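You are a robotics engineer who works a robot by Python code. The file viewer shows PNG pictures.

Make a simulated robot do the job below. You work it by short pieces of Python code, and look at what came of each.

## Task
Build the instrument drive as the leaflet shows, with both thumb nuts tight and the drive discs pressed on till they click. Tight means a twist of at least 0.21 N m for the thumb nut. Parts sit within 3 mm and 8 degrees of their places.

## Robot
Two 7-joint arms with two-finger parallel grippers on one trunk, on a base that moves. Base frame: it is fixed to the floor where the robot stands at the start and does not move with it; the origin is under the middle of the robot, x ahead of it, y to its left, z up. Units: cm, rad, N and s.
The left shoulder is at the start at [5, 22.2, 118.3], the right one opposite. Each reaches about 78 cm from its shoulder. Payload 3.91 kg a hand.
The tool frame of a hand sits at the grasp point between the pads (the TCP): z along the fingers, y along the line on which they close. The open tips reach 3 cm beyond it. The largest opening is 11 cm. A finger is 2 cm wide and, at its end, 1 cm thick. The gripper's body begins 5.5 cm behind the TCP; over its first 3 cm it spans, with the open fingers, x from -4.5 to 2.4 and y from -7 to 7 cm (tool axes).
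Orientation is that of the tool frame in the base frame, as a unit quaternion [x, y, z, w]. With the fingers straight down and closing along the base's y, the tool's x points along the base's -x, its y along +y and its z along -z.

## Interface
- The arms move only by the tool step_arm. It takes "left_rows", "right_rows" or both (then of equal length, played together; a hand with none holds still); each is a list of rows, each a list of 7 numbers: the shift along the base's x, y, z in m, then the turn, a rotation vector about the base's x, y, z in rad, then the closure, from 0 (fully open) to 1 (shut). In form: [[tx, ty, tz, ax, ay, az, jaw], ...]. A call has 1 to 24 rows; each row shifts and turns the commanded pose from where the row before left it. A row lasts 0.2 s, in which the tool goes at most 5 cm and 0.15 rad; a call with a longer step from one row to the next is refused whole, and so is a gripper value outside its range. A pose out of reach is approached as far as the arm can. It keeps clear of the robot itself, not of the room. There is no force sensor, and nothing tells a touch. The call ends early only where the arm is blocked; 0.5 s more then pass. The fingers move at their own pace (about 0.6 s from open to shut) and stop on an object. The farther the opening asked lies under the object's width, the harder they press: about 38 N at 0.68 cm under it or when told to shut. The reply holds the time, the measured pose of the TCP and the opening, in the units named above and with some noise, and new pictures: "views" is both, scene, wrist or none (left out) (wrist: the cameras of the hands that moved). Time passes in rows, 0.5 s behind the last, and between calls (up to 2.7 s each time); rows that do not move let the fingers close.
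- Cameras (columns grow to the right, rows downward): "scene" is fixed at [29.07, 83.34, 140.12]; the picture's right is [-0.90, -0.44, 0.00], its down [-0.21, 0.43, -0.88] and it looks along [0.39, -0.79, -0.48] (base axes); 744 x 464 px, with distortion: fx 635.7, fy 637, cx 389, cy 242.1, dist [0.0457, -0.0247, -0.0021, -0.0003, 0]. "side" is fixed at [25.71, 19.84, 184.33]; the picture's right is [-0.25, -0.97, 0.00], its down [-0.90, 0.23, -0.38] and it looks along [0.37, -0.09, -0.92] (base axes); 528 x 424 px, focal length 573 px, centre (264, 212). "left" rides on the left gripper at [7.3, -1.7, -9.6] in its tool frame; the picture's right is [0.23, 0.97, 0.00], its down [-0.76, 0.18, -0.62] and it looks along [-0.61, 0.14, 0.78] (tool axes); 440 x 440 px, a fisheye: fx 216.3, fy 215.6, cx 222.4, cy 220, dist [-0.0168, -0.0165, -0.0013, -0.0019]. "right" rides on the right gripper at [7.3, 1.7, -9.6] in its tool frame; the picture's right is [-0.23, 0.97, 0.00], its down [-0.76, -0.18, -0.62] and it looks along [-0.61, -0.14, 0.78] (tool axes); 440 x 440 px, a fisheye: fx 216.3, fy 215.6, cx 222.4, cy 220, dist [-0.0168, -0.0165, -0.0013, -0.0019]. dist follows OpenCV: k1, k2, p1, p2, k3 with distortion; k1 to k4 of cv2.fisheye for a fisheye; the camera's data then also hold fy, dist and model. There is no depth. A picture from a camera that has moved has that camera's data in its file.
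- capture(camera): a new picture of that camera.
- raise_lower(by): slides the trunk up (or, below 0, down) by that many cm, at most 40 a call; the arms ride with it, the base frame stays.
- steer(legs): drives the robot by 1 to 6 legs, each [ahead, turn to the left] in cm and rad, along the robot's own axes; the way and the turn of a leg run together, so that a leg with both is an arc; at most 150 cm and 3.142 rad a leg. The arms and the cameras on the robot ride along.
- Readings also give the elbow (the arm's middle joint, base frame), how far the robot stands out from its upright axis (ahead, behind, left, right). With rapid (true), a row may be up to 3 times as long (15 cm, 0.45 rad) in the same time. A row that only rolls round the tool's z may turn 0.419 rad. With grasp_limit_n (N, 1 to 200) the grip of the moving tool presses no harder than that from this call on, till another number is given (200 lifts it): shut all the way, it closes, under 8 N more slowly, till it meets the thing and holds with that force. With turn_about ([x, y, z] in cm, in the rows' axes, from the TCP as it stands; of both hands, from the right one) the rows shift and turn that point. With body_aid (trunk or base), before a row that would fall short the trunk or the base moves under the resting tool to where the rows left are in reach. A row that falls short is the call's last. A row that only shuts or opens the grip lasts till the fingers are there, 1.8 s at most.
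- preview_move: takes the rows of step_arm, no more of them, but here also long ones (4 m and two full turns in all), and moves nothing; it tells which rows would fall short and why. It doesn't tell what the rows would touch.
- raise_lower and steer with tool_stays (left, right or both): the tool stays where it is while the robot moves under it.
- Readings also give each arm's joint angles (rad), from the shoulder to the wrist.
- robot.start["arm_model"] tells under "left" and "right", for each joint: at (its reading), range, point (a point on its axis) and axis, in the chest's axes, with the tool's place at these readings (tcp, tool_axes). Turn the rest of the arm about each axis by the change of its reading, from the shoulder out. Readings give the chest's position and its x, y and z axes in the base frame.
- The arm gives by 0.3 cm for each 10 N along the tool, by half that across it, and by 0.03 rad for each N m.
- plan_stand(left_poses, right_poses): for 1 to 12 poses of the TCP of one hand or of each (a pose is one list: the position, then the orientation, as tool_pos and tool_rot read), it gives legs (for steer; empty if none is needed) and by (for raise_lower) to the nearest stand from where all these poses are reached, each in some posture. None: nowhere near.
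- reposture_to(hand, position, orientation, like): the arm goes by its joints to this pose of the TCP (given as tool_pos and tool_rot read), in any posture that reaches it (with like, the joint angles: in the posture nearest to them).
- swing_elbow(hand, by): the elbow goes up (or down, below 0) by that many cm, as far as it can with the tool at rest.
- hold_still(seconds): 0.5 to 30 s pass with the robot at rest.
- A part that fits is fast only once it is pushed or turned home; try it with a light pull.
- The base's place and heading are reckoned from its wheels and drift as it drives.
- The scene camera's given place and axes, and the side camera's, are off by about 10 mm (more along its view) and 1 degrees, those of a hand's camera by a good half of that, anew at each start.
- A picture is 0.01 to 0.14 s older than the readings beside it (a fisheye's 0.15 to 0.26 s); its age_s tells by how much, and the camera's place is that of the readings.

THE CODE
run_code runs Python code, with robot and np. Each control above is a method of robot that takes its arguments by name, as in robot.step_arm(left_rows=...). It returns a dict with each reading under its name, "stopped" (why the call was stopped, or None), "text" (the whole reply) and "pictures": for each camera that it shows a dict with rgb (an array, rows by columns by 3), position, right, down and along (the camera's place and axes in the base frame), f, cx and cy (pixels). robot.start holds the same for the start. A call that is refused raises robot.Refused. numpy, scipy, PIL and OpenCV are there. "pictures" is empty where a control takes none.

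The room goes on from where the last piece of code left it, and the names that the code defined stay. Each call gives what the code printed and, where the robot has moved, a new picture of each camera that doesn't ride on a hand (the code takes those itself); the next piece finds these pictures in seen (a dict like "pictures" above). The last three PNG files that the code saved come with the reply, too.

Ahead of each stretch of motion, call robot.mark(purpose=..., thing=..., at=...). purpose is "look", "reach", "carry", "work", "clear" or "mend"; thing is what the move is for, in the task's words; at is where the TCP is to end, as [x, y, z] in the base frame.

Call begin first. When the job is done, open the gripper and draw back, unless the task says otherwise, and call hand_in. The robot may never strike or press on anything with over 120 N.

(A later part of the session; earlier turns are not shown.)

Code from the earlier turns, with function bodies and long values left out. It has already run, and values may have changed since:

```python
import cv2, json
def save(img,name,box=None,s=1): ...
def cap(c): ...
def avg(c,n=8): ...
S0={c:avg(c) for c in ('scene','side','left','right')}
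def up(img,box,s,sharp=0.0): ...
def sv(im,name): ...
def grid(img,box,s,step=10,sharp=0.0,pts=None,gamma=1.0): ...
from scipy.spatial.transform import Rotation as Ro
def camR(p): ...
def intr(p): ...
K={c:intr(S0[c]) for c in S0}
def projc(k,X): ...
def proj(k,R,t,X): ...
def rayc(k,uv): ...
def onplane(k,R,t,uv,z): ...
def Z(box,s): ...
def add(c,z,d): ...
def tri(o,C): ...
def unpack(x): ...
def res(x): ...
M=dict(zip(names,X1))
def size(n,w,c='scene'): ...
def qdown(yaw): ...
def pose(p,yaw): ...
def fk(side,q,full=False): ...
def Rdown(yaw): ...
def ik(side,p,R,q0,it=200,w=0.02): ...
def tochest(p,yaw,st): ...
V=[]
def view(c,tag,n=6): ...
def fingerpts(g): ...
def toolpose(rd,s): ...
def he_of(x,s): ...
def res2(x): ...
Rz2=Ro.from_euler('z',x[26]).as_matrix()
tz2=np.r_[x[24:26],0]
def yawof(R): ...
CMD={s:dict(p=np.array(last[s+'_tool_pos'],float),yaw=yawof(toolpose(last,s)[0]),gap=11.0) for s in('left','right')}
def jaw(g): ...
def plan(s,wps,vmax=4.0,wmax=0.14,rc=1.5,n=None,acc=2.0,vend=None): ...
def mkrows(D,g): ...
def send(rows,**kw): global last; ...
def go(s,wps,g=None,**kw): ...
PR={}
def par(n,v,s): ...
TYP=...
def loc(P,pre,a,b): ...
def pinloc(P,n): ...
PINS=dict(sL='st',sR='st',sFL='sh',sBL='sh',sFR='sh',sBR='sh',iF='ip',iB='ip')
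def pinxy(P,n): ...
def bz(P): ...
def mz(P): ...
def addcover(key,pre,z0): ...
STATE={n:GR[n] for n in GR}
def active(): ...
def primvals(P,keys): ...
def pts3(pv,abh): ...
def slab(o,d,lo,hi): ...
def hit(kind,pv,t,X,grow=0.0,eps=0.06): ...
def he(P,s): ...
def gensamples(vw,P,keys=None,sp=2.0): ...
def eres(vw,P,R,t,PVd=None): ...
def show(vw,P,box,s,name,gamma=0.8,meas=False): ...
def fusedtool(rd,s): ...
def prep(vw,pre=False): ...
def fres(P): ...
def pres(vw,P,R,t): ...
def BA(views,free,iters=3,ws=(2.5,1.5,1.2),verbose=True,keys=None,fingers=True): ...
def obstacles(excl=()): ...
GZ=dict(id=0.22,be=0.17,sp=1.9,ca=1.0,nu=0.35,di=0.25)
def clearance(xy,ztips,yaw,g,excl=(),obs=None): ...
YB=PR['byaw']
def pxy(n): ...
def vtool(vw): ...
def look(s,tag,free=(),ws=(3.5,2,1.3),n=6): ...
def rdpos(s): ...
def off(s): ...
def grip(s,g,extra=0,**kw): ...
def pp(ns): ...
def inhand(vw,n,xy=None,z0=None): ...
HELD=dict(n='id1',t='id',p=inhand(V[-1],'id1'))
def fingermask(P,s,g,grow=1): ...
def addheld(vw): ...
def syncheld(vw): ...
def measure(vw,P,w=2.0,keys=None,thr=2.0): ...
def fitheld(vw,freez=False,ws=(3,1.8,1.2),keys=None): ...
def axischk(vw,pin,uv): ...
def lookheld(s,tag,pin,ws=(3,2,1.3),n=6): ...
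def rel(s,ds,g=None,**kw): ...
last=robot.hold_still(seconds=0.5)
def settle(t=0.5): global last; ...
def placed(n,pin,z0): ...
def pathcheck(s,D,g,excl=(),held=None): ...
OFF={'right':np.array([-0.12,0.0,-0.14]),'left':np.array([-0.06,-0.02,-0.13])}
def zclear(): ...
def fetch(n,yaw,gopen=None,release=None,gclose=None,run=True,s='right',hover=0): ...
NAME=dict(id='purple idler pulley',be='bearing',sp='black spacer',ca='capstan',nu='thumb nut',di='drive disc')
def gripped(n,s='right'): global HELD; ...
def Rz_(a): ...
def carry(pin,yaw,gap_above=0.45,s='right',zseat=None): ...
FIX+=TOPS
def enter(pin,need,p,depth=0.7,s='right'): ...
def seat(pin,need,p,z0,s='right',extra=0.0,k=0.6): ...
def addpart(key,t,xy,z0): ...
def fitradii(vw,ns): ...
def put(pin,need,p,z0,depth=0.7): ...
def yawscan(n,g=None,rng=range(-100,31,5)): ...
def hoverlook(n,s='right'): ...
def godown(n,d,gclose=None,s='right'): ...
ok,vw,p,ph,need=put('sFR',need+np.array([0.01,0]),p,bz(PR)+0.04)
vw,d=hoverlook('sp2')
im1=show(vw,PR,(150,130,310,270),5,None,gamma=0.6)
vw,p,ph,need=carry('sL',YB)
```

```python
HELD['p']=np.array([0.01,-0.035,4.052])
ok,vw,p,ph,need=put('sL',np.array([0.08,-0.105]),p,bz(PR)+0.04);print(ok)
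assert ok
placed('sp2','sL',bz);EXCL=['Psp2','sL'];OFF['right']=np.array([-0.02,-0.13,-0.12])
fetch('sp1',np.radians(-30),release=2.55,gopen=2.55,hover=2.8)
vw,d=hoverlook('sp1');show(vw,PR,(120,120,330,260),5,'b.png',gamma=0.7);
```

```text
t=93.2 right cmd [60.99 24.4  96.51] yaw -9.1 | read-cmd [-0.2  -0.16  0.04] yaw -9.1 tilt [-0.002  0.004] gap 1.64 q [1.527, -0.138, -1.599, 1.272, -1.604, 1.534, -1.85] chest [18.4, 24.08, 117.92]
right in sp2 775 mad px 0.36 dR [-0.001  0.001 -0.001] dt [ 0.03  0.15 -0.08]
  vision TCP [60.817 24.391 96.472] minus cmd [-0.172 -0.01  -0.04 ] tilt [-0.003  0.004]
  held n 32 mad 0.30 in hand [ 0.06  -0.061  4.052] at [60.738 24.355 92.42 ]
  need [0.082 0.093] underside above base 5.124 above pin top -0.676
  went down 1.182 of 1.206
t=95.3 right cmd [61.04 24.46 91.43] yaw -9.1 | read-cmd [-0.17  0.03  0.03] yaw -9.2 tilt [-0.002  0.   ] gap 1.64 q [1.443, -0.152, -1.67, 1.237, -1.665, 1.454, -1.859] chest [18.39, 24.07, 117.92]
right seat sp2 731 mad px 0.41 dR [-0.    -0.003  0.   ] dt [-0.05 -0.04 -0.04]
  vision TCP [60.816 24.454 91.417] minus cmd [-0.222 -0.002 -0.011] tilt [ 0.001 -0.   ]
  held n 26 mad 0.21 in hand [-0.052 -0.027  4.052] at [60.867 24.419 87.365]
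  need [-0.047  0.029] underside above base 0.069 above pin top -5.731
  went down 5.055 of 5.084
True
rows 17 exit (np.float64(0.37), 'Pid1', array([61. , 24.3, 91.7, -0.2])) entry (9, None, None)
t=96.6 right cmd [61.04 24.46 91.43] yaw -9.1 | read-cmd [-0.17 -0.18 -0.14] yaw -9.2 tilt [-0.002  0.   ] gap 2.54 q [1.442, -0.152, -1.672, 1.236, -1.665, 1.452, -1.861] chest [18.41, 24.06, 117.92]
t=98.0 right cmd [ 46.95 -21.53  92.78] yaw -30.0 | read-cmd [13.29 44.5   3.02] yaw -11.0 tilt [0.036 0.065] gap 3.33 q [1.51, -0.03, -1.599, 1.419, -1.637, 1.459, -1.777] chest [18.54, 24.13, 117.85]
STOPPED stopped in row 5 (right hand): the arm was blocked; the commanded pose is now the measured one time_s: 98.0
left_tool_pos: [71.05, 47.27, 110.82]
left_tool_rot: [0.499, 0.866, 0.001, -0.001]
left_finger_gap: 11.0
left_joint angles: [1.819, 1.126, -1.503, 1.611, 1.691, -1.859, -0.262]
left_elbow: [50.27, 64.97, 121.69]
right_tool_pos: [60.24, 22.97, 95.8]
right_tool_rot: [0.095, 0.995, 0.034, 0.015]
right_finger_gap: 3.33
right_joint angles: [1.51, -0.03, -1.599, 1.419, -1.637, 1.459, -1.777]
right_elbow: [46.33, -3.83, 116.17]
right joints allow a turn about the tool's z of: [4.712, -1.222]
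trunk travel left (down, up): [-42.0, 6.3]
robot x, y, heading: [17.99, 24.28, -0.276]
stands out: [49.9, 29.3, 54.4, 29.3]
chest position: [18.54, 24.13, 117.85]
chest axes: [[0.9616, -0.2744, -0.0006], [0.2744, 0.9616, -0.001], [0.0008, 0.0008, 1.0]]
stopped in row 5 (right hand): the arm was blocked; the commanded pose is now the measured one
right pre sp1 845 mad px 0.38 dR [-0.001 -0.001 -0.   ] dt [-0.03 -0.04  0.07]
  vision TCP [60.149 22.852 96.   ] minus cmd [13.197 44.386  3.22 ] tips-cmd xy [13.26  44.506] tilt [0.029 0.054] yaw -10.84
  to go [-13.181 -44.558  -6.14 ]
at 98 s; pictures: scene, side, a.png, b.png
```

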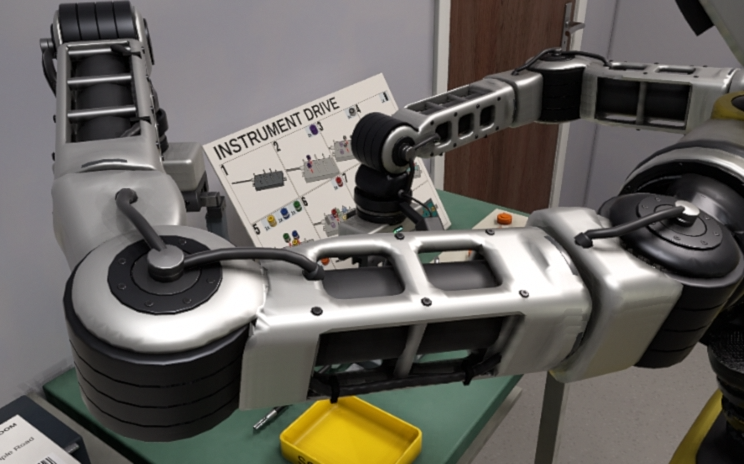

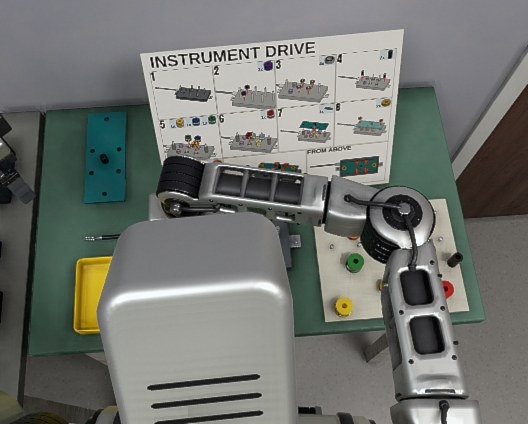

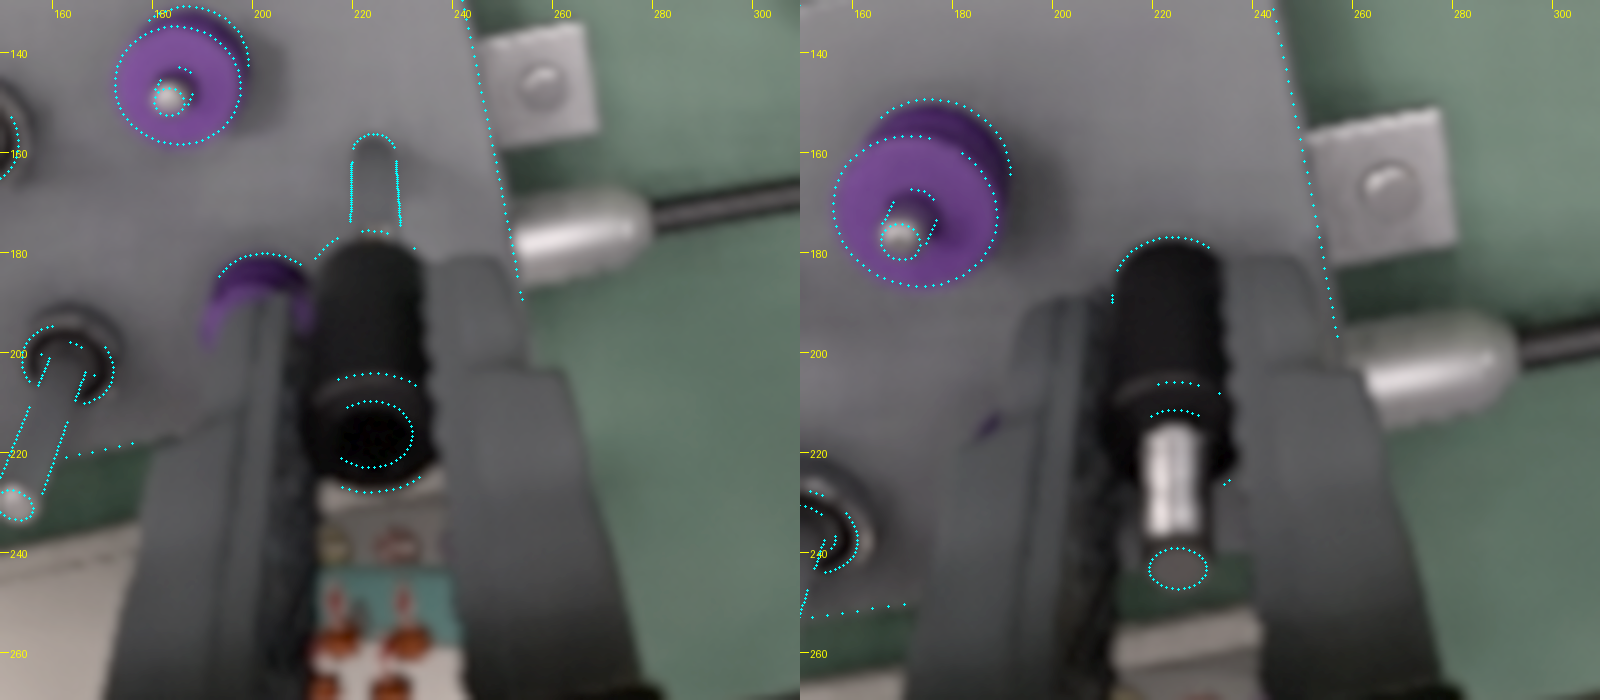

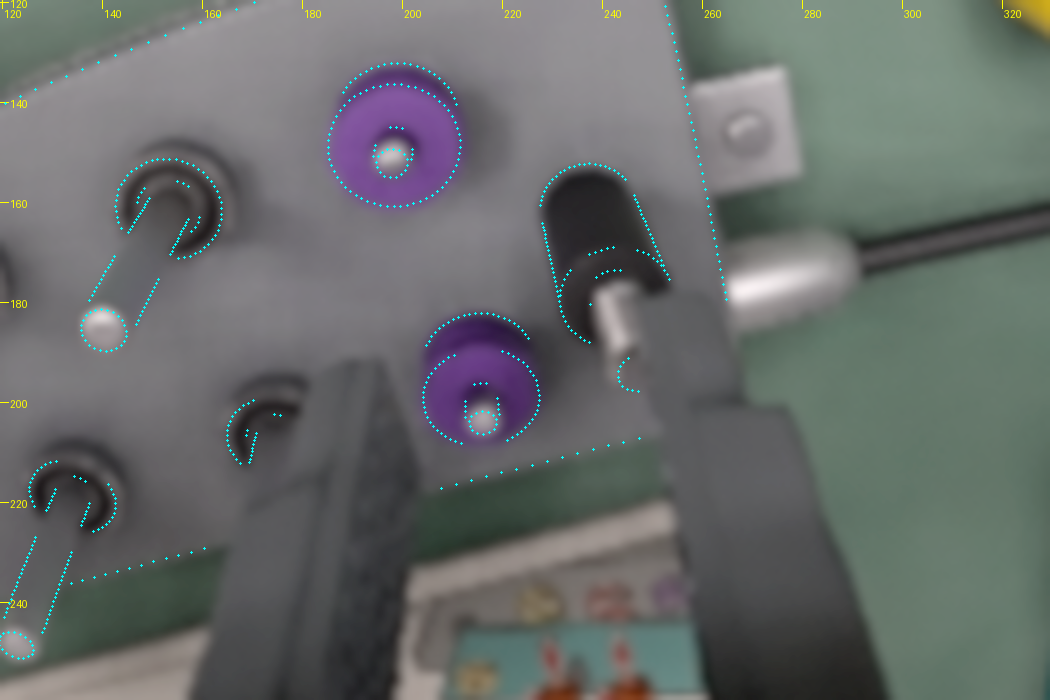

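```python
print(last['text'])
Rt,tt=vtool(vw);print(Rt,tt)
print('stud top',pinxy(PR,'sL'),bz(PR)+PR['h_st'])
for a in(1,-1): print(tt+Rt@np.array([a*0.95,last['right_finger_gap']/2,PR['ztip']]))
sv(np.hstack([grid(vw['f32'],(220,150,290,230),10,gamma=0.6)]),'a.png');show(vw,PR,(0,40,440,290),3.3,'b.png')
D=plan('right',[((0,0,0),0)]) if False else None
```

```text
time_s: 98.5
left_tool_pos: [71.05, 47.31, 110.84]
left_tool_rot: [0.499, 0.867, 0.001, 0.0]
left_finger_gap: 11.0
left_joint angles: [1.817, 1.131, -1.503, 1.611, 1.689, -1.859, -0.265]
left_elbow: [50.17, 65.35, 121.64]
right_tool_pos: [60.18, 22.89, 95.93]
right_tool_rot: [0.094, 0.995, 0.029, 0.011]
right_finger_gap: 3.27
right_joint angles: [1.513, -0.035, -1.599, 1.41, -1.628, 1.475, -1.784]
right_elbow: [46.67, -3.99, 115.97]
trunk travel left (down, up): [-42.0, 6.3]
robot x, y, heading: [18.12, 23.89, -0.281]
stands out: [49.8, 29.3, 54.4, 29.3]
chest position: [18.43, 24.07, 117.81]
chest axes: [[0.9618, -0.2736, 0.0001], [0.2736, 0.9618, 0.0], [0.0, 0.0, 1.0]]
[[-0.982  0.187  0.029]
 [ 0.188  0.981  0.054]
 [-0.018  0.059 -0.998]] [60.149 22.852 96.   ]
stud top (np.float64(60.819828935100105), np.float64(24.447682459759285)) 93.09644102531244
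[59.598 24.779 93.436]
[61.463 24.421 93.47 ]
at 98 s; pictures: a.png, b.png
```

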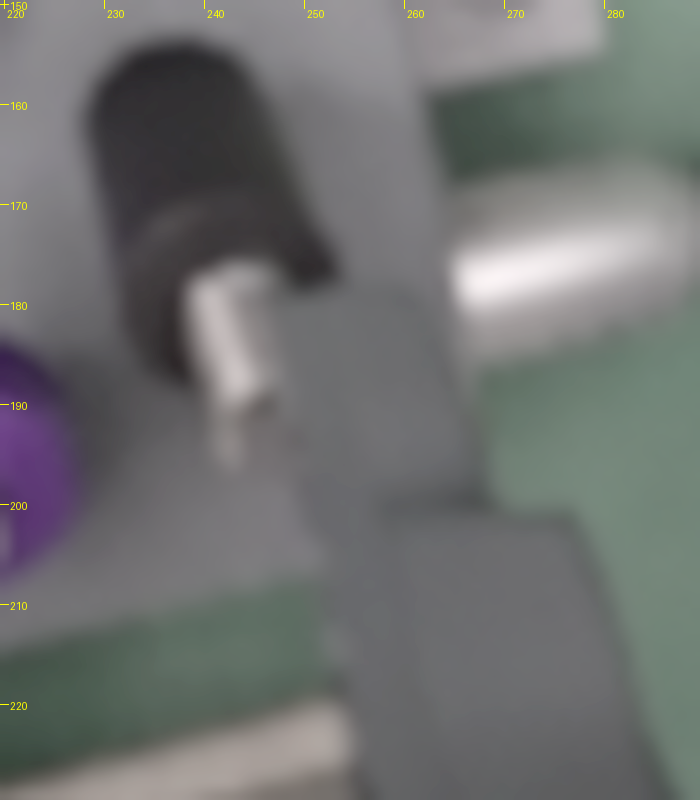

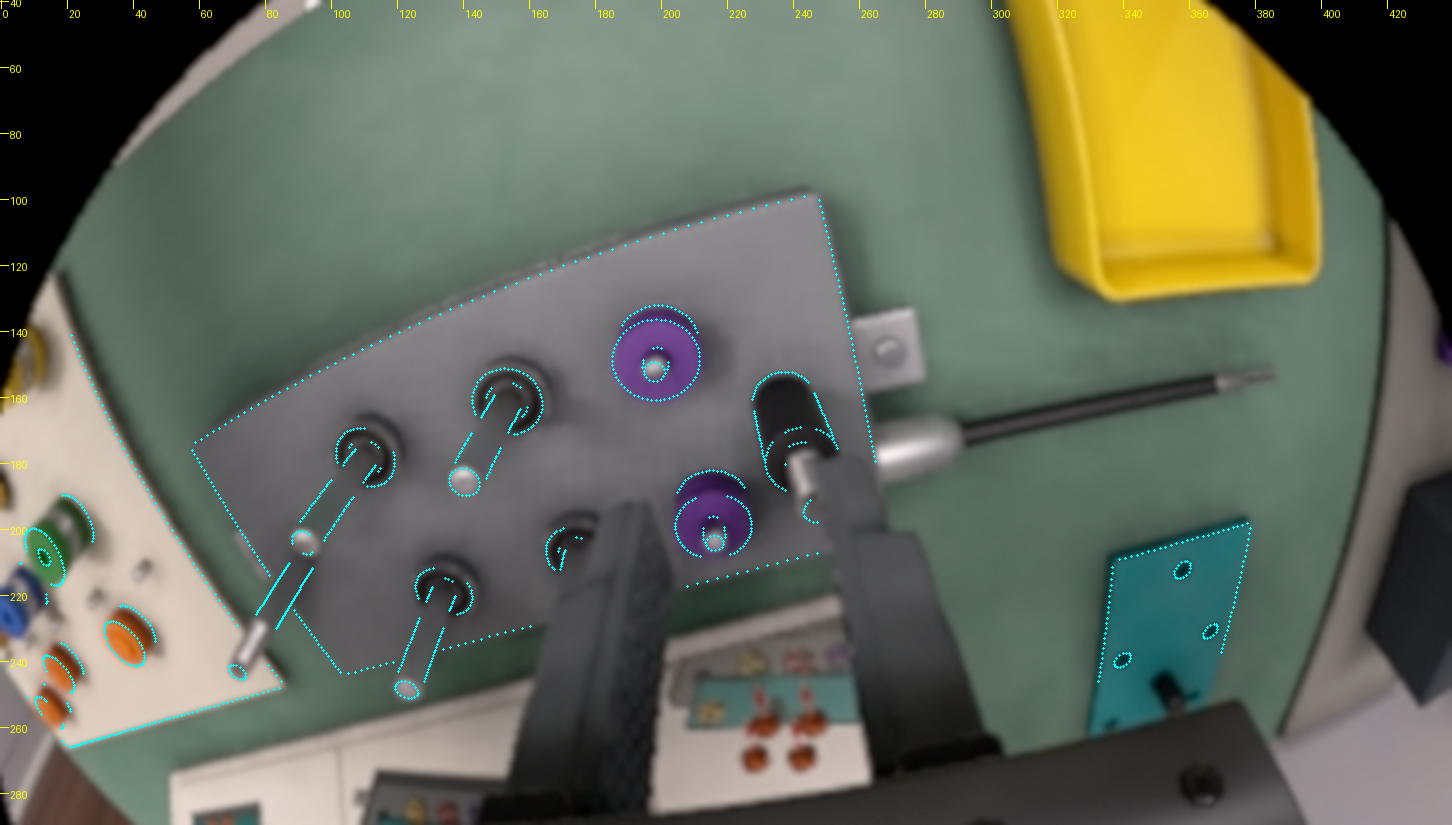

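```python
V.pop()
PR['sp1x'],PR['sp1y']=46.95,-21.66
Rc=Ro.from_quat([0.0945,0.995,0.031,0.013]).as_matrix();yw=yawof(Rc)
rv=Ro.from_matrix(Rdown(yw)@Rc.T).as_rotvec();print(rv,np.degrees(yw))
CMD['right'].update(p=np.array([60.21,22.93,95.87]),yaw=yw,gap=3.6)
robot.mark(purpose="mend",thing="free the finger from the left stud",at=[60.3,23.6,99.3])
rows=[[0.001,0.007,0.003,0,0,0,jaw(3.6)],[0,0,0.015,*map(float,rv/2),jaw(3.6)],[0,0,0.016,*map(float,rv/2),jaw(3.6)]]
send({'right':rows});settle()
vw=look('right','free')
show(vw,PR,(0,40,440,290),3.3,'b.png');
```

```text
[-0.059  0.032 -0.001] -10.887587990822011
t=99.6 right cmd [60.31 23.63 99.27] yaw -10.9 | read-cmd [-0.16 -0.11  0.19] yaw -10.7 tilt [-0.011 -0.007] gap 3.53 q [1.583, -0.101, -1.566, 1.33, -1.555, 1.588, -1.801] chest [18.45, 24.1, 117.8]
right free 861 mad px 0.35 dR [-0.     0.002 -0.   ] dt [ 0.04  0.03 -0.09]
  vision TCP [60.176 23.513 99.356] minus cmd [-0.134 -0.117  0.086] tips-cmd xy [-0.157 -0.129] tilt [-0.01  -0.006] yaw -10.68
at 100 s; pictures: scene, side, b.png
```

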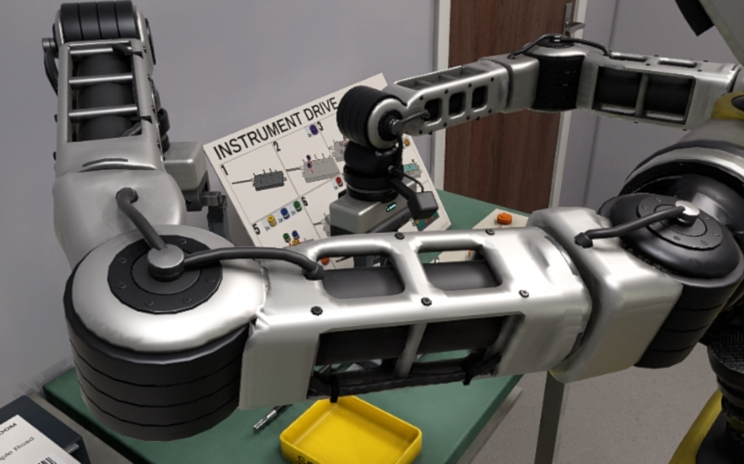

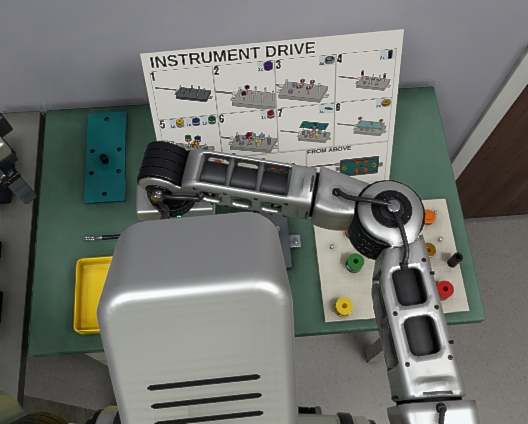

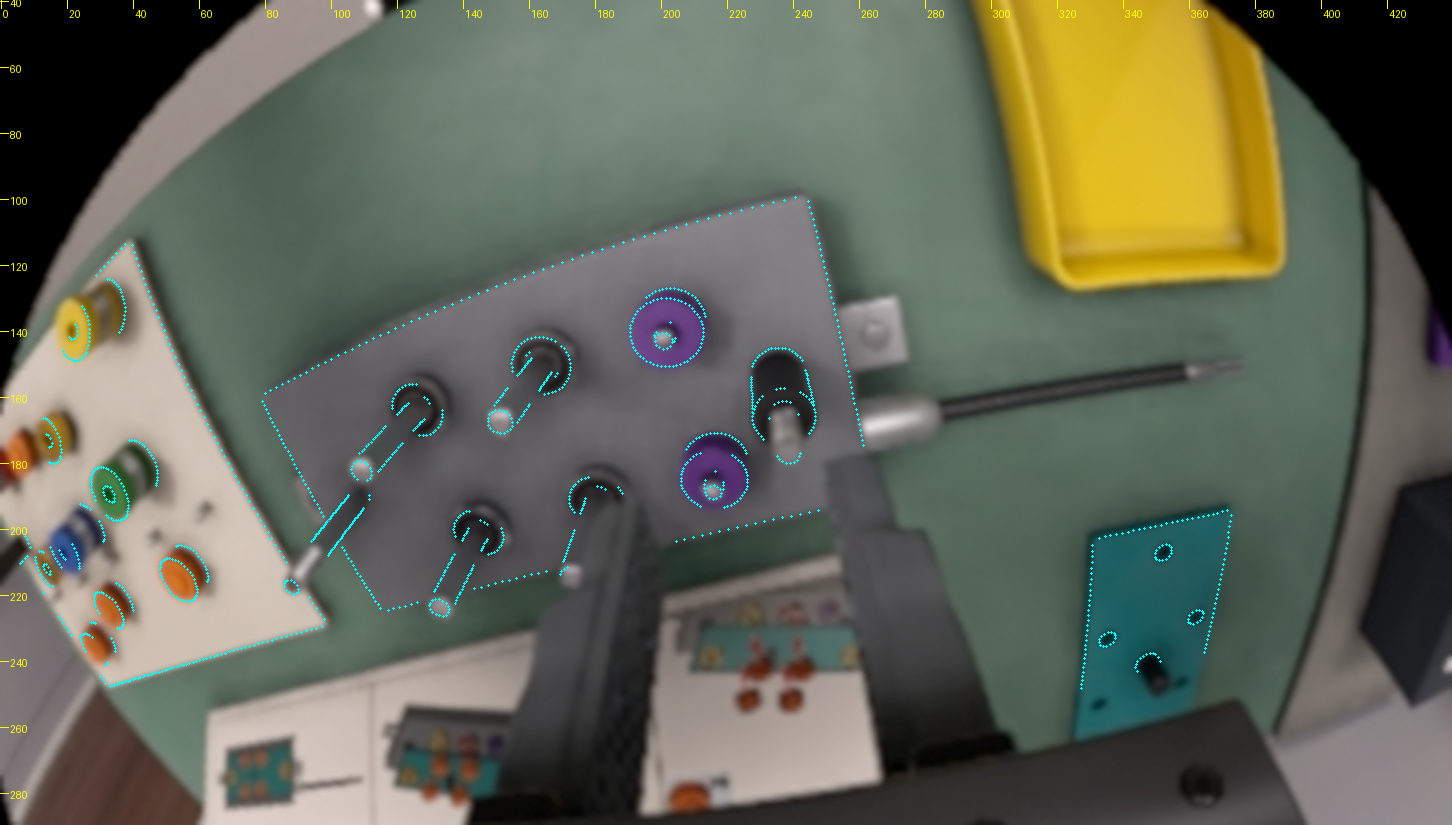

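```python
class Stop(Exception): pass
_send=send
TILT={'right':np.zeros(2),'left':np.zeros(2)}   # pending tilt of the tool's z (x,y) to take out on the next long move
def send(rows,**kw):
    for s,r in rows.items():
        if np.abs(TILT[s]).max()>0 and len(r)>=5:
            rv=np.array([-TILT[s][1],TILT[s][0]])/(len(r)-2)
            for a in r[:len(r)-2]: a[3]+=float(rv[0]);a[4]+=float(rv[1])
            TILT[s]=np.zeros(2)
    if not _send(rows,**kw): raise Stop()
    return True
def pathcheck(s,D,g,excl=(),held=None,marg=0.75):
    Q=np.r_[CMD[s]['p']+OFF[s],CMD[s]['yaw']]+np.vstack([np.zeros(4),np.cumsum(D,0)])
    gs=np.array(g if hasattr(g,'__len__') else [g]*len(D));Q=np.c_[Q,np.r_[gs[0],gs]]
    T=np.arange(0,len(Q)-1+1e-9,0.1);Qi=np.array([np.interp(T,np.arange(len(Q)),Q[:,j]) for j in range(5)]).T
    Qi=np.vstack([Qi,np.repeat(Qi[-1:],30,0)]);Qs=Qi.copy()
    for i in range(1,len(Qs)): Qs[i]=Qs[i-1]+(Qi[i]-Qs[i-1])*0.13   # 0.15 s lag
    ob=obstacles(excl);best=(9,None,None)
    for q in np.vstack([Qi,Qs]):
        c_,k=clearance(q[:2],q[2]-PR['ztip']-marg,q[3],q[4],obs=ob)
        if c_<best[0]: best=(round(float(c_),2),k,q.round(2))
        if held is not None:
            for k,pv in ob:
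                if pv[6]+0.3>q[2]-held['p'][2]:
                    c_=np.linalg.norm(pv[:2]-q[:2])-pv[3]-PR['r_'+held['t']]
                    if c_<best[0]: best=(round(float(c_),2),k+'(held)',q.round(2))
    return best
def zclear(): return bz(PR)+PR['h_st']+1.3
def fetch(n,yaw,gopen=None,release=None,gclose=None,run=True,s='right',hover=0,minc=0.22):
    t=TYP[n];xy=pxy(n);w=2*PR['r_'+t];gopen=gopen or w+0.95;zg=mz(PR)+GZ[t]+PR['ztip']
    if release:
        settle_off=vtool(V[-1])[1]-CMD[s]['p']
    p0=CMD[s]['p'].copy();zc=bz(PR)+PR['h_st']+3.2+PR['ztip'];tg=np.r_[xy,zg+hover]-OFF[s]
    wps=([((p0[0],p0[1],max(zc,p0[2]+2.5)),CMD[s]['yaw'])] if p0[2]<zc-0.5 or release else [])+[((tg[0],tg[1],max(tg[2]+3,zc-2.5)),yaw),(tg,yaw)]
    D=plan(s,wps,rc=2.0,vmax=3.6,acc=2.5);gr=release or CMD[s]['gap']
    zz=p0[2]+np.cumsum(D[:,2]);up_=int(np.argmax(zz>zc-1.2))+1;gs=[gr if i<=up_ else gopen for i in range(len(D))]
    o=OFF[s].copy()
    if release: OFF[s]=settle_off
    c1=pathcheck(s,D[:up_+3],gs[:up_+3]);OFF[s]=o
    c2=pathcheck(s,D,gs,excl=FIX[2:10]+[k for m in STATE for k in STATE[m] if k[0]=='P'])
    print('rows',len(D),'exit',c1,'entry',c2)
    if not run: return D
    if min(c1[0],c2[0])<minc: raise Stop('path too close')
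    if release:
        robot.mark(purpose="clear",thing=NAME[HELD['t']],at=[float(p0[0]),float(p0[1]),float(zc)]);grip(s,release)
    robot.mark(purpose="reach",thing=NAME[t] if t!='ca' else n+' capstan',at=[float(xy[0]),float(xy[1]),float(zg)])
    rows=mkrows(D,gs)
    if not hover: rows+=[[0,0,0,0,0,0,jaw(gopen)],[0,0,0,0,0,0,jaw(gclose or w-0.55)]]
    return send({s:rows})
def carry(pin,yaw,gap_above=0.45,s='right',zseat=None):
    pxy_=np.array(pinxy(PR,pin));ztop=bz(PR)+PR['h_'+PINS[pin]];hp=Rdown(yaw)@HELD['p']
    tg=np.r_[pxy_,ztop+gap_above]-hp-OFF[s];zc=max(zclear()+0.7-hp[2]-OFF[s][2],tg[2]+1.5);p0=CMD[s]['p'].copy()
    D=plan(s,[((p0[0],p0[1],zc),CMD[s]['yaw']),((tg[0],tg[1],zc),yaw),(tg,yaw)],rc=2.2,vmax=3.6,acc=2.5)
    c_=pathcheck(s,D,CMD[s]['gap']+0.55,held=HELD,marg=0.2);print('rows',len(D),c_)
    if c_[0]<0.2: raise Stop('path too close')
    robot.mark(purpose="carry",thing=(NAME[HELD['t']] if HELD['t']!='ca' else HELD['n']+' capstan')+' onto its '+dict(ip='pin',sh='shaft',st='stud')[PINS[pin]],at=[float(tg[0]),float(tg[1]),float((zseat or bz(PR))-hp[2])])
    ok=send({s:mkrows(D,CMD[s]['gap'])});settle()
    return lookheld(s,'hov '+HELD['n'],pin)
# sign check of the tilt correction
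tl=np.array([-0.008,-0.006]);print(Ro.from_rotvec([-tl[1],tl[0],0]).apply([tl[0],tl[1],-1]))
TILT['right']=tl;OFF['right']=np.array([-0.05,-0.15,0.05])
fetch('sp1',np.radians(-30),gopen=2.6,hover=2.9)
vw,d=hoverlook('sp1');show(vw,PR,(120,120,330,260),5,'b.png',gamma=0.7);
```

```text
[ 0.  0. -1.]
rows 16 exit (9, None, None) entry (0.35, 'sp1', array([ 46.97, -21.58,  93.07,  -0.52,   2.6 ]))
t=103.6 right cmd [ 47.   -21.51  92.71] yaw -30.0 | read-cmd [ 0.   -0.25  0.19] yaw -29.7 tilt [-0.001 -0.002] gap 2.54 q [1.449, 1.29, -1.623, 1.871, -1.656, 1.419, -2.314] chest [18.49, 23.99, 117.73]
right pre sp1 783 mad px 0.27 dR [-0.002 -0.001  0.002] dt [ 0.1   0.16 -0.11]
  vision TCP [ 47.095 -21.581  92.828] minus cmd [ 0.095 -0.071  0.117] tips-cmd xy [ 0.096 -0.078] tilt [ 0.001 -0.004] yaw -29.53
  to go [-0.18  -0.057 -2.967]
at 104 s; pictures: scene, side, b.png
```

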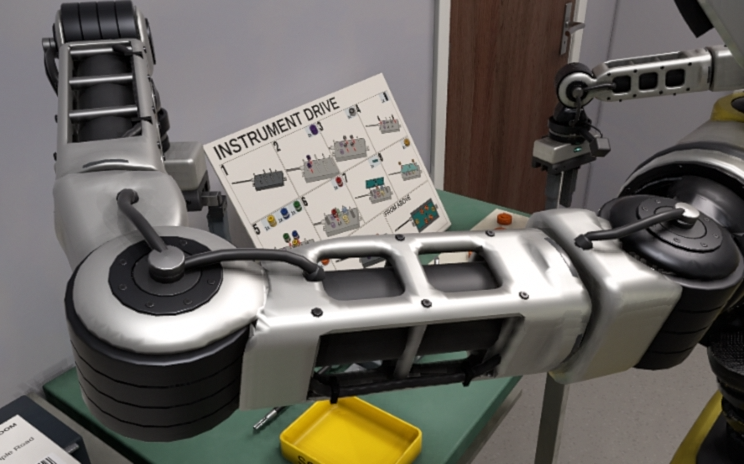

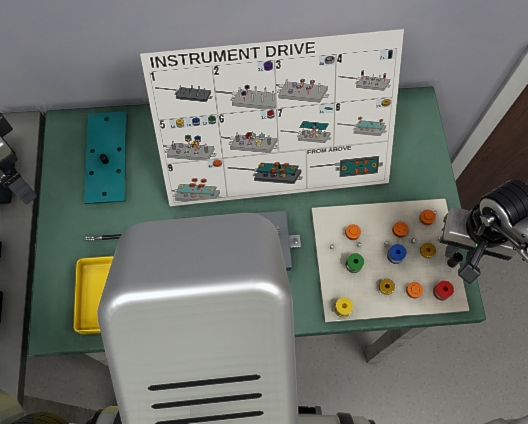

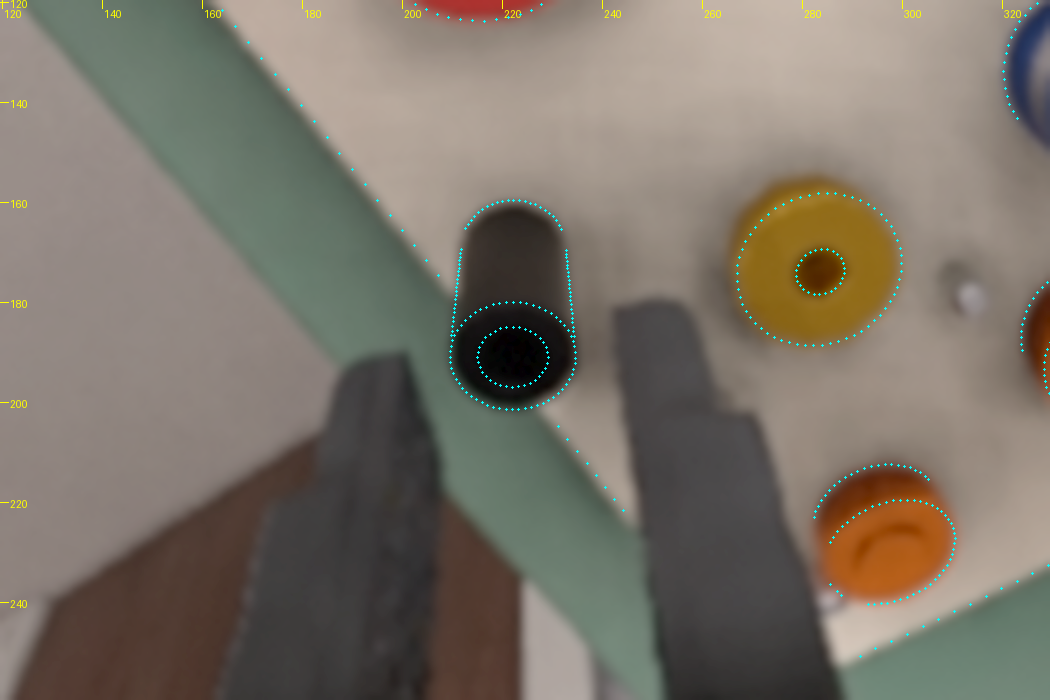

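```python
godown('sp1',d)
vw=gripped('sp1');OFF['right']=np.array([-0.05,-0.08,0.08]);im1=show(vw,PR,(150,130,310,270),5,None,gamma=0.6)
assert abs(last['right_finger_gap']-1.65)<0.2
HELD['p'][1]=-0.03
vw,p,ph,need=carry('sR',YB)
sv(np.hstack([im1,show(vw,PR,(150,130,340,270),5,None,gamma=0.6)]),'a.png')
```

```text
t=106.0 right cmd [ 46.83 -21.54  89.74] yaw -30.0 | read-cmd [-0.07 -0.17  0.01] yaw -29.7 tilt [-0.001 -0.004] gap 1.67 q [1.368, 1.274, -1.649, 1.845, -1.707, 1.326, -2.313] chest [18.52, 24.06, 118.38]
right grip sp1 636 mad px 0.28 dR [-0.001 -0.     0.002] dt [0.09 0.08 0.07]
  vision TCP minus cmd [ 0.013 -0.086  0.078] tilt [-0.    -0.003] map in hand [-0.064  0.029  3.91 ]
  held n 36 mad 0.78 in hand [-0.042  0.019  3.91 ] at [ 46.892 -21.644  85.912]
rows 14 (1.62, 'nut1', array([ 46.78, -21.62,  89.82,  -0.52,   1.73]))
t=109.8 right cmd [58.25  8.38 97.38] yaw -9.1 | read-cmd [-0.12 -0.12  0.06] yaw -8.9 tilt [-0.002  0.   ] gap 1.68 q [1.536, 0.391, -1.583, 1.71, -1.606, 1.55, -1.943] chest [18.55, 23.99, 117.97]
right hov sp1 1228 mad px 0.29 dR [ 0.001 -0.002  0.   ] dt [-0.03  0.11 -0.05]
  vision TCP [58.087  8.351 97.391] minus cmd [-0.165 -0.032  0.015] tilt [0.    0.002]
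  held n 43 mad 0.62 in hand [-0.024 -0.018  3.91 ] at [58.109  8.335 93.481]
  need [ 0.13  -0.069] underside above base 6.185 above pin top 0.385
at 110 s; pictures: scene, side, a.png
```

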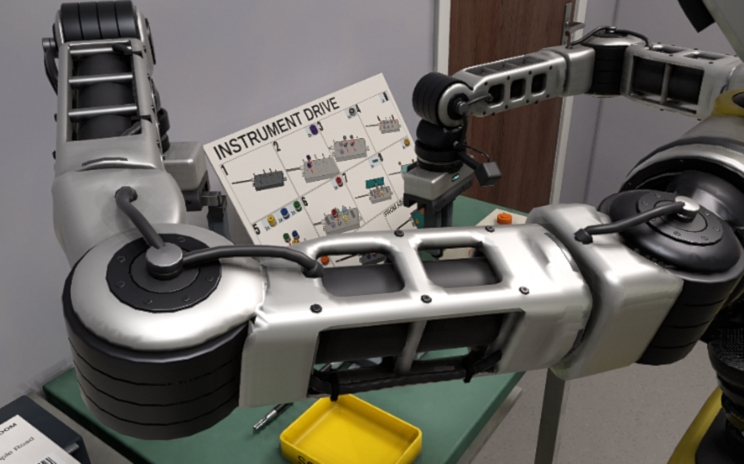

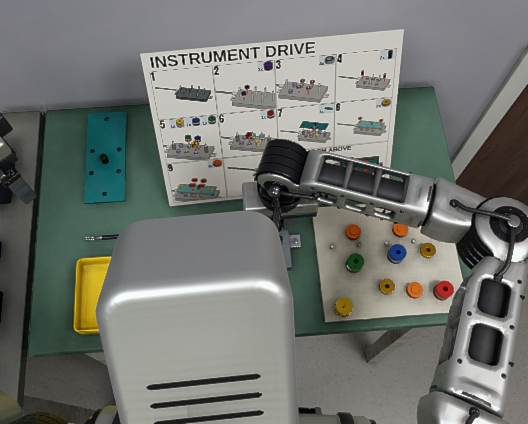

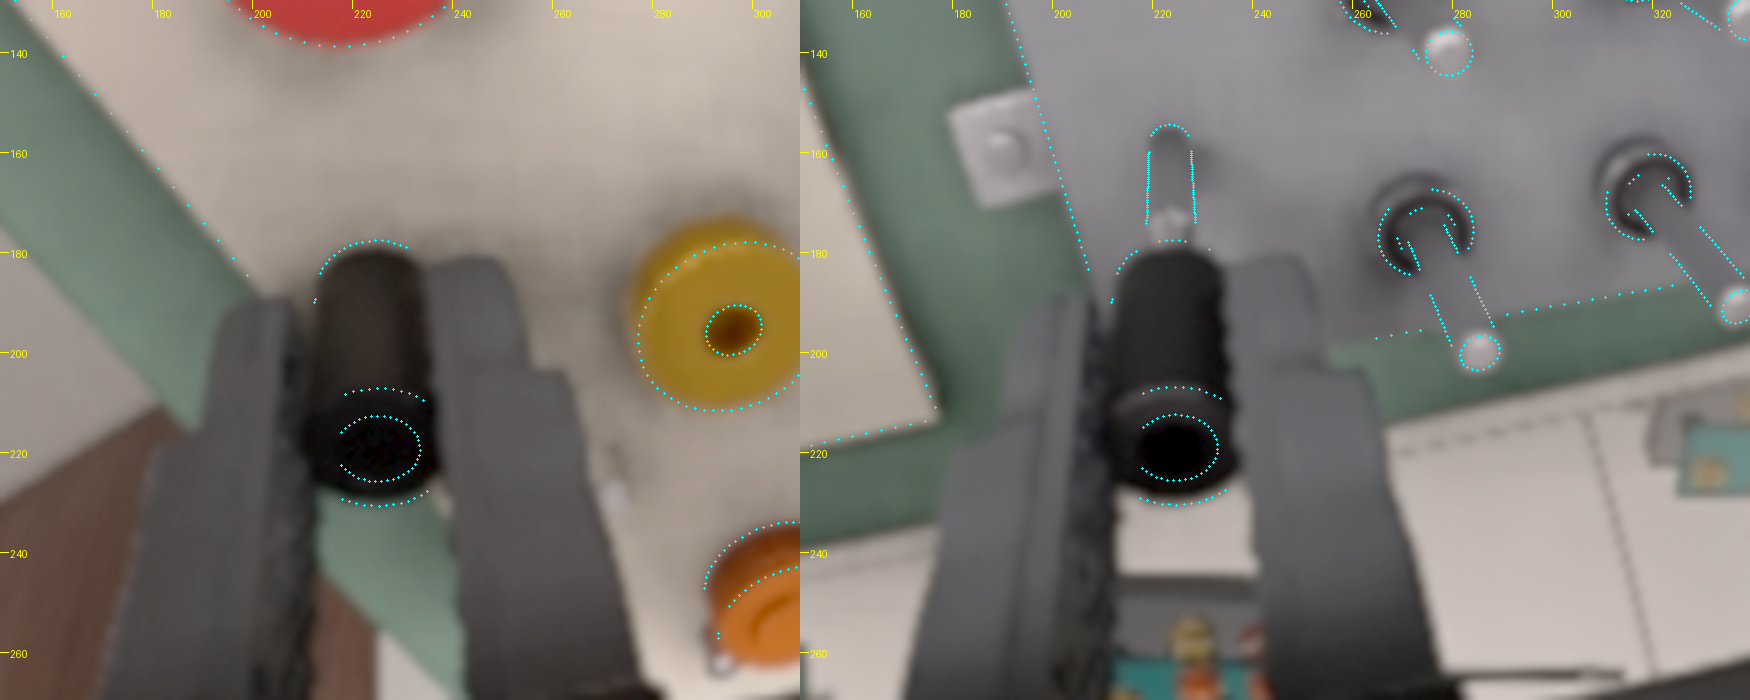

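```python
HELD['p']=np.array([-0.03,-0.025,3.91])
ok,vw,p,ph,need=put('sR',np.array([0.12,-0.06]),p,bz(PR)+0.04);print(ok)
assert ok
placed('sp1','sR',bz);OFF['right']=np.array([0.0,-0.08,0.1]);GZ['ca']=0.9
for n in('yellow','blue','green','red'): yawscan(n,3.85)
fetch('yellow',np.radians(-15),release=2.6,gopen=4.1)
vw=gripped('yellow');show(vw,PR,(150,130,310,270),5,'b.png',gamma=0.7);
```

```text
t=111.5 right cmd [58.37  8.32 96.29] yaw -9.1 | read-cmd [-0.12 -0.16  0.15] yaw -8.9 tilt [-0.002  0.002] gap 1.68 q [1.52, 0.391, -1.595, 1.702, -1.623, 1.534, -1.95] chest [18.56, 23.99, 117.96]
right in sp1 1251 mad px 0.31 dR [-0.001 -0.003  0.   ] dt [-0.01  0.1  -0.02]
  vision TCP [58.237  8.266 96.432] minus cmd [-0.135 -0.057  0.14 ] tilt [0.001 0.001]
  held n 43 mad 0.56 in hand [-0.024  0.002  3.91 ] at [58.265  8.269 92.522]
  need [-0.026 -0.003] underside above base 5.225 above pin top -0.575
  went down 0.959 of 1.085
t=113.6 right cmd [58.36  8.32 91.11] yaw -9.1 | read-cmd [-0.16  0.02  0.1 ] yaw -8.9 tilt [-0.002  0.   ] gap 1.68 q [1.433, 0.379, -1.655, 1.67, -1.712, 1.45, -1.957] chest [18.56, 23.98, 117.97]
right seat sp1 1198 mad px 0.36 dR [ 0.001 -0.003  0.001] dt [ 0.01 -0.08  0.02]
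  vision TCP [58.215  8.272 91.237] minus cmd [-0.142 -0.049  0.13 ] tilt [0.001 0.002]
  held n 24 mad 0.30 in hand [-0.099 -0.047  3.91 ] at [58.308  8.217 87.327]
  need [-0.069  0.05 ] underside above base 0.031 above pin top -5.769
  went down 5.195 of 5.185
True
yellow -100:3.0 -95:3.0 -90:3.0 -85:3.0 -80:3.0 -75:3.0 -70:3.0 -65:3.0 -60:3.0 -55:3.0 -50:3.0 -45:3.0 -40:3.0 -35:3.0 -30:3.0 -25:3.0 -20:3.0 -15:3.0 -10:3.0 -5:3.0 0:3.0 5:3.0 10:3.0 15:3.0 20:3.0 25:3.0 30:3.0
blue -100:0.1 -95:-0.1 -90:-0.3 -85:-0.3 -80:-0.3 -75:-0.3 -70:-0.3 -65:-0.3 -60:-0.3 -55:-0.3 -50:-0.3 -45:-0.1 -40:0.2 -35:0.4 -30:0.6 -25:0.8 -20:0.9 -15:1.1 -10:1.3 -5:1.3 0:1.1 5:1.0 10:1.0 15:1.1 20:1.2 25:1.0 30:0.9
green -100:0.6 -95:0.7 -90:0.8 -85:1.0 -80:1.2 -75:1.5 -70:1.7 -65:1.9 -60:2.0 -55:2.0 -50:2.0 -45:1.9 -40:1.9 -35:1.8 -30:1.9 -25:2.0 -20:2.1 -15:2.3 -10:2.5 -5:2.4 0:2.2 5:2.0 10:1.8 15:1.6 20:1.3 25:1.1 30:0.9
red -100:2.7 -95:2.5 -90:2.4 -85:2.2 -80:2.0 -75:1.8 -70:1.6 -65:1.3 -60:1.1 -55:0.9 -50:0.7 -45:0.5 -40:0.4 -35:0.4 -30:0.5 -25:0.5 -20:0.6 -15:0.6 -10:0.6 -5:0.5 0:0.4 5:0.4 10:0.5 15:0.6 20:0.8 25:1.0 30:1.2
rows 11 exit (0.43, 'Psp1', array([58.2 ,  8.26, 94.21, -0.16,  2.6 ])) entry (0.46, 'yellow', array([43.57,  0.08, 91.85, -0.26,  4.1 ]))
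t=114.6 right cmd [58.36  8.32 91.11] yaw -9.1 | read-cmd [-0.16  0.03  0.11] yaw -8.9 tilt [-0.002  0.   ] gap 2.59 q [1.433, 0.379, -1.655, 1.67, -1.712, 1.45, -1.957] chest [18.56, 23.99, 117.96]
t=118.0 right cmd [43.43  0.09 89.36] yaw -15.0 | read-cmd [-0.3  -0.01  0.15] yaw -14.7 tilt [0.001 0.004] gap 2.86 q [1.346, 0.899, -1.728, 2.293, -1.899, 1.415, -1.731] chest [18.49, 24.03, 118.37]
right grip yellow 349 mad px 0.37 dR [0.001 0.003 0.003] dt [ 0.15 -0.03  0.  ]
  vision TCP minus cmd [-0.144 -0.039  0.153] tilt [-0.002  0.005] map in hand [-0.162 -0.02   3.601]
  held n 70 mad 0.20 in hand [-0.213 -0.05   3.601] at [43.473 -0.037 85.912]
at 118 s; pictures: scene, side, a.png, b.png
```

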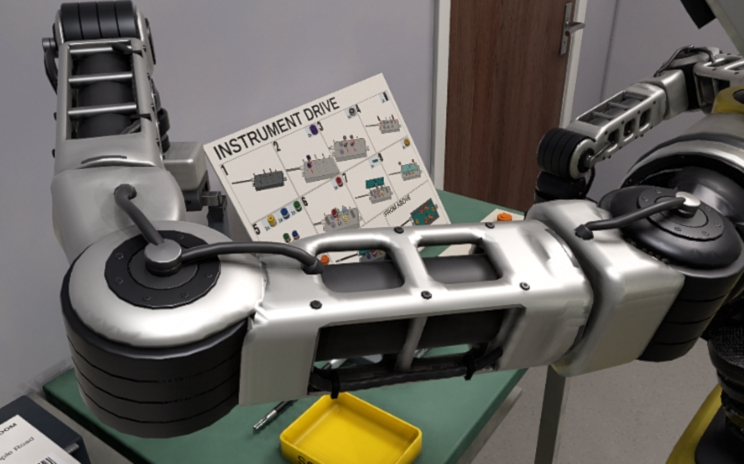

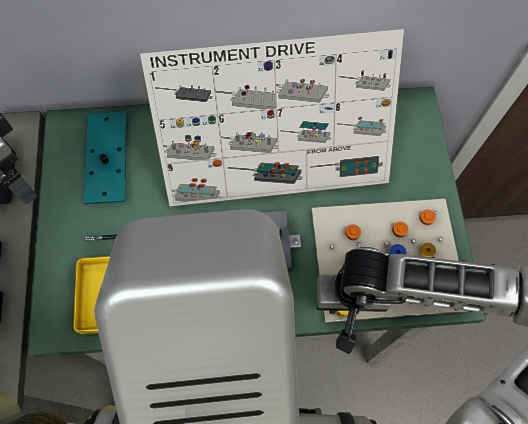

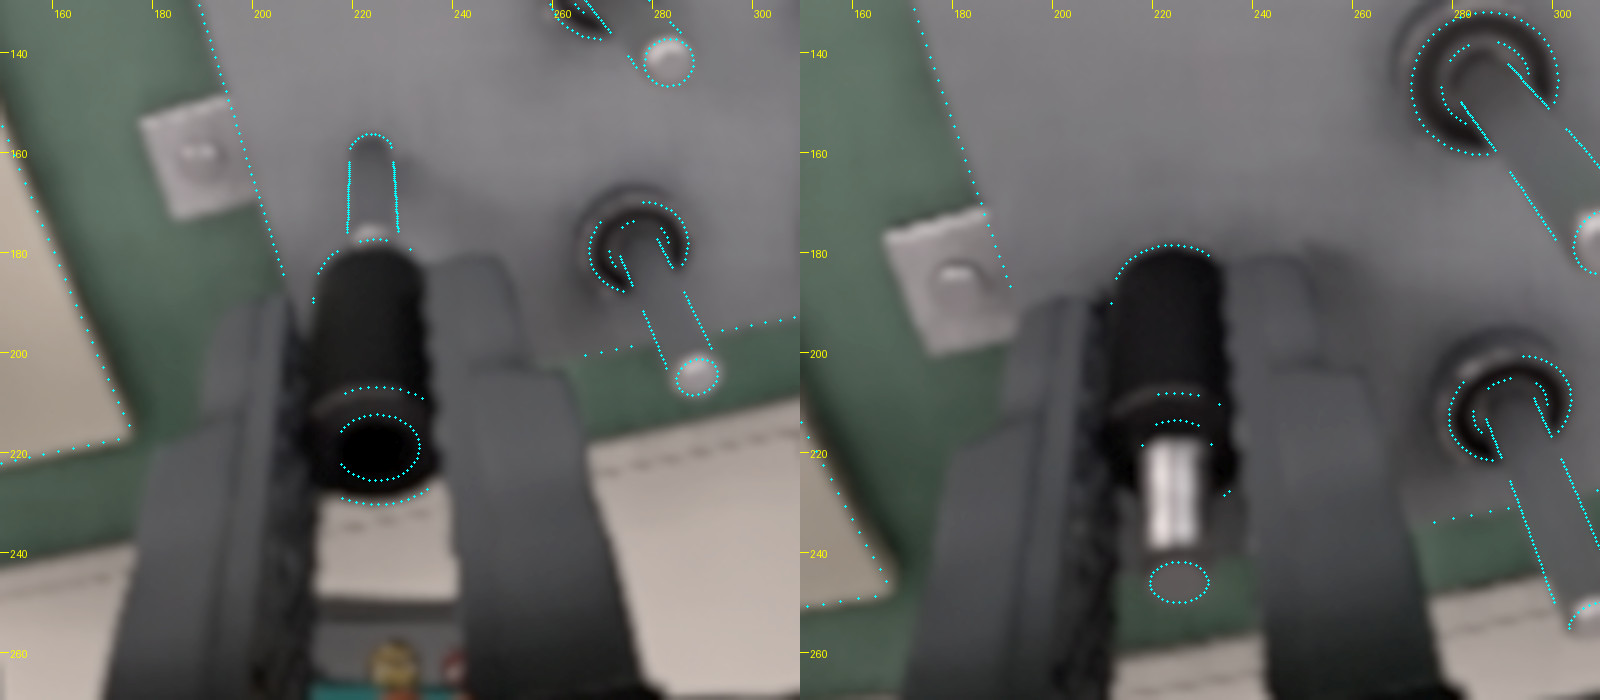

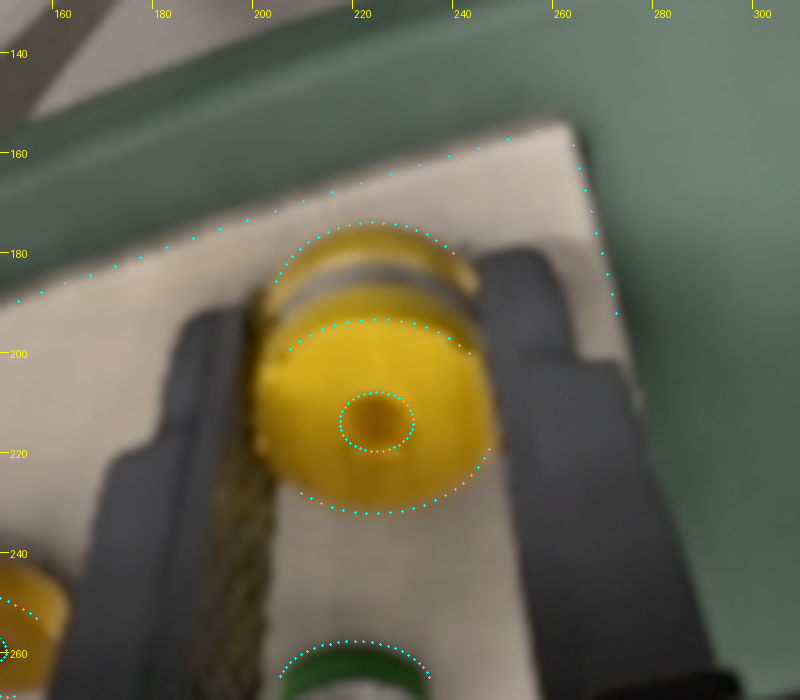

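```python
def rectify(vw,x0,x1,y0,y1,s):
    # leaflet plane: a along its width (0 left..1 right), b along its height (0 top..1 bottom)
    L={k:Rz2@M[k]+tz2 for k in('lTL','lTR','lBL','lBR')}
    a,b=np.meshgrid(np.linspace(x0,x1,int((x1-x0)*s*1.4)),np.linspace(y0,y1,int((y1-y0)*s)))
    X=(1-b[...,None])*((1-a[...,None])*L['lTL']+a[...,None]*L['lTR'])+b[...,None]*((1-a[...,None])*L['lBL']+a[...,None]*L['lBR'])
    uv=proj(K[vw['cam']],vw['R'],vw['t'],X.reshape(-1,3)).reshape(*a.shape,2).astype(np.float32)
    return np.clip(cv2.remap(vw['f32'],uv[...,0],uv[...,1],cv2.INTER_CUBIC),0,255).astype(np.uint8)
ims=[rectify(q,0,0.55,0.4,1.0,900) for q in(S0['scene'],S0['side'],V[1],V[0])]
sv(np.vstack([np.hstack(ims[:2]),np.hstack(ims[2:])]),'a.png')
```

```text
at 118 s; pictures: a.png
```

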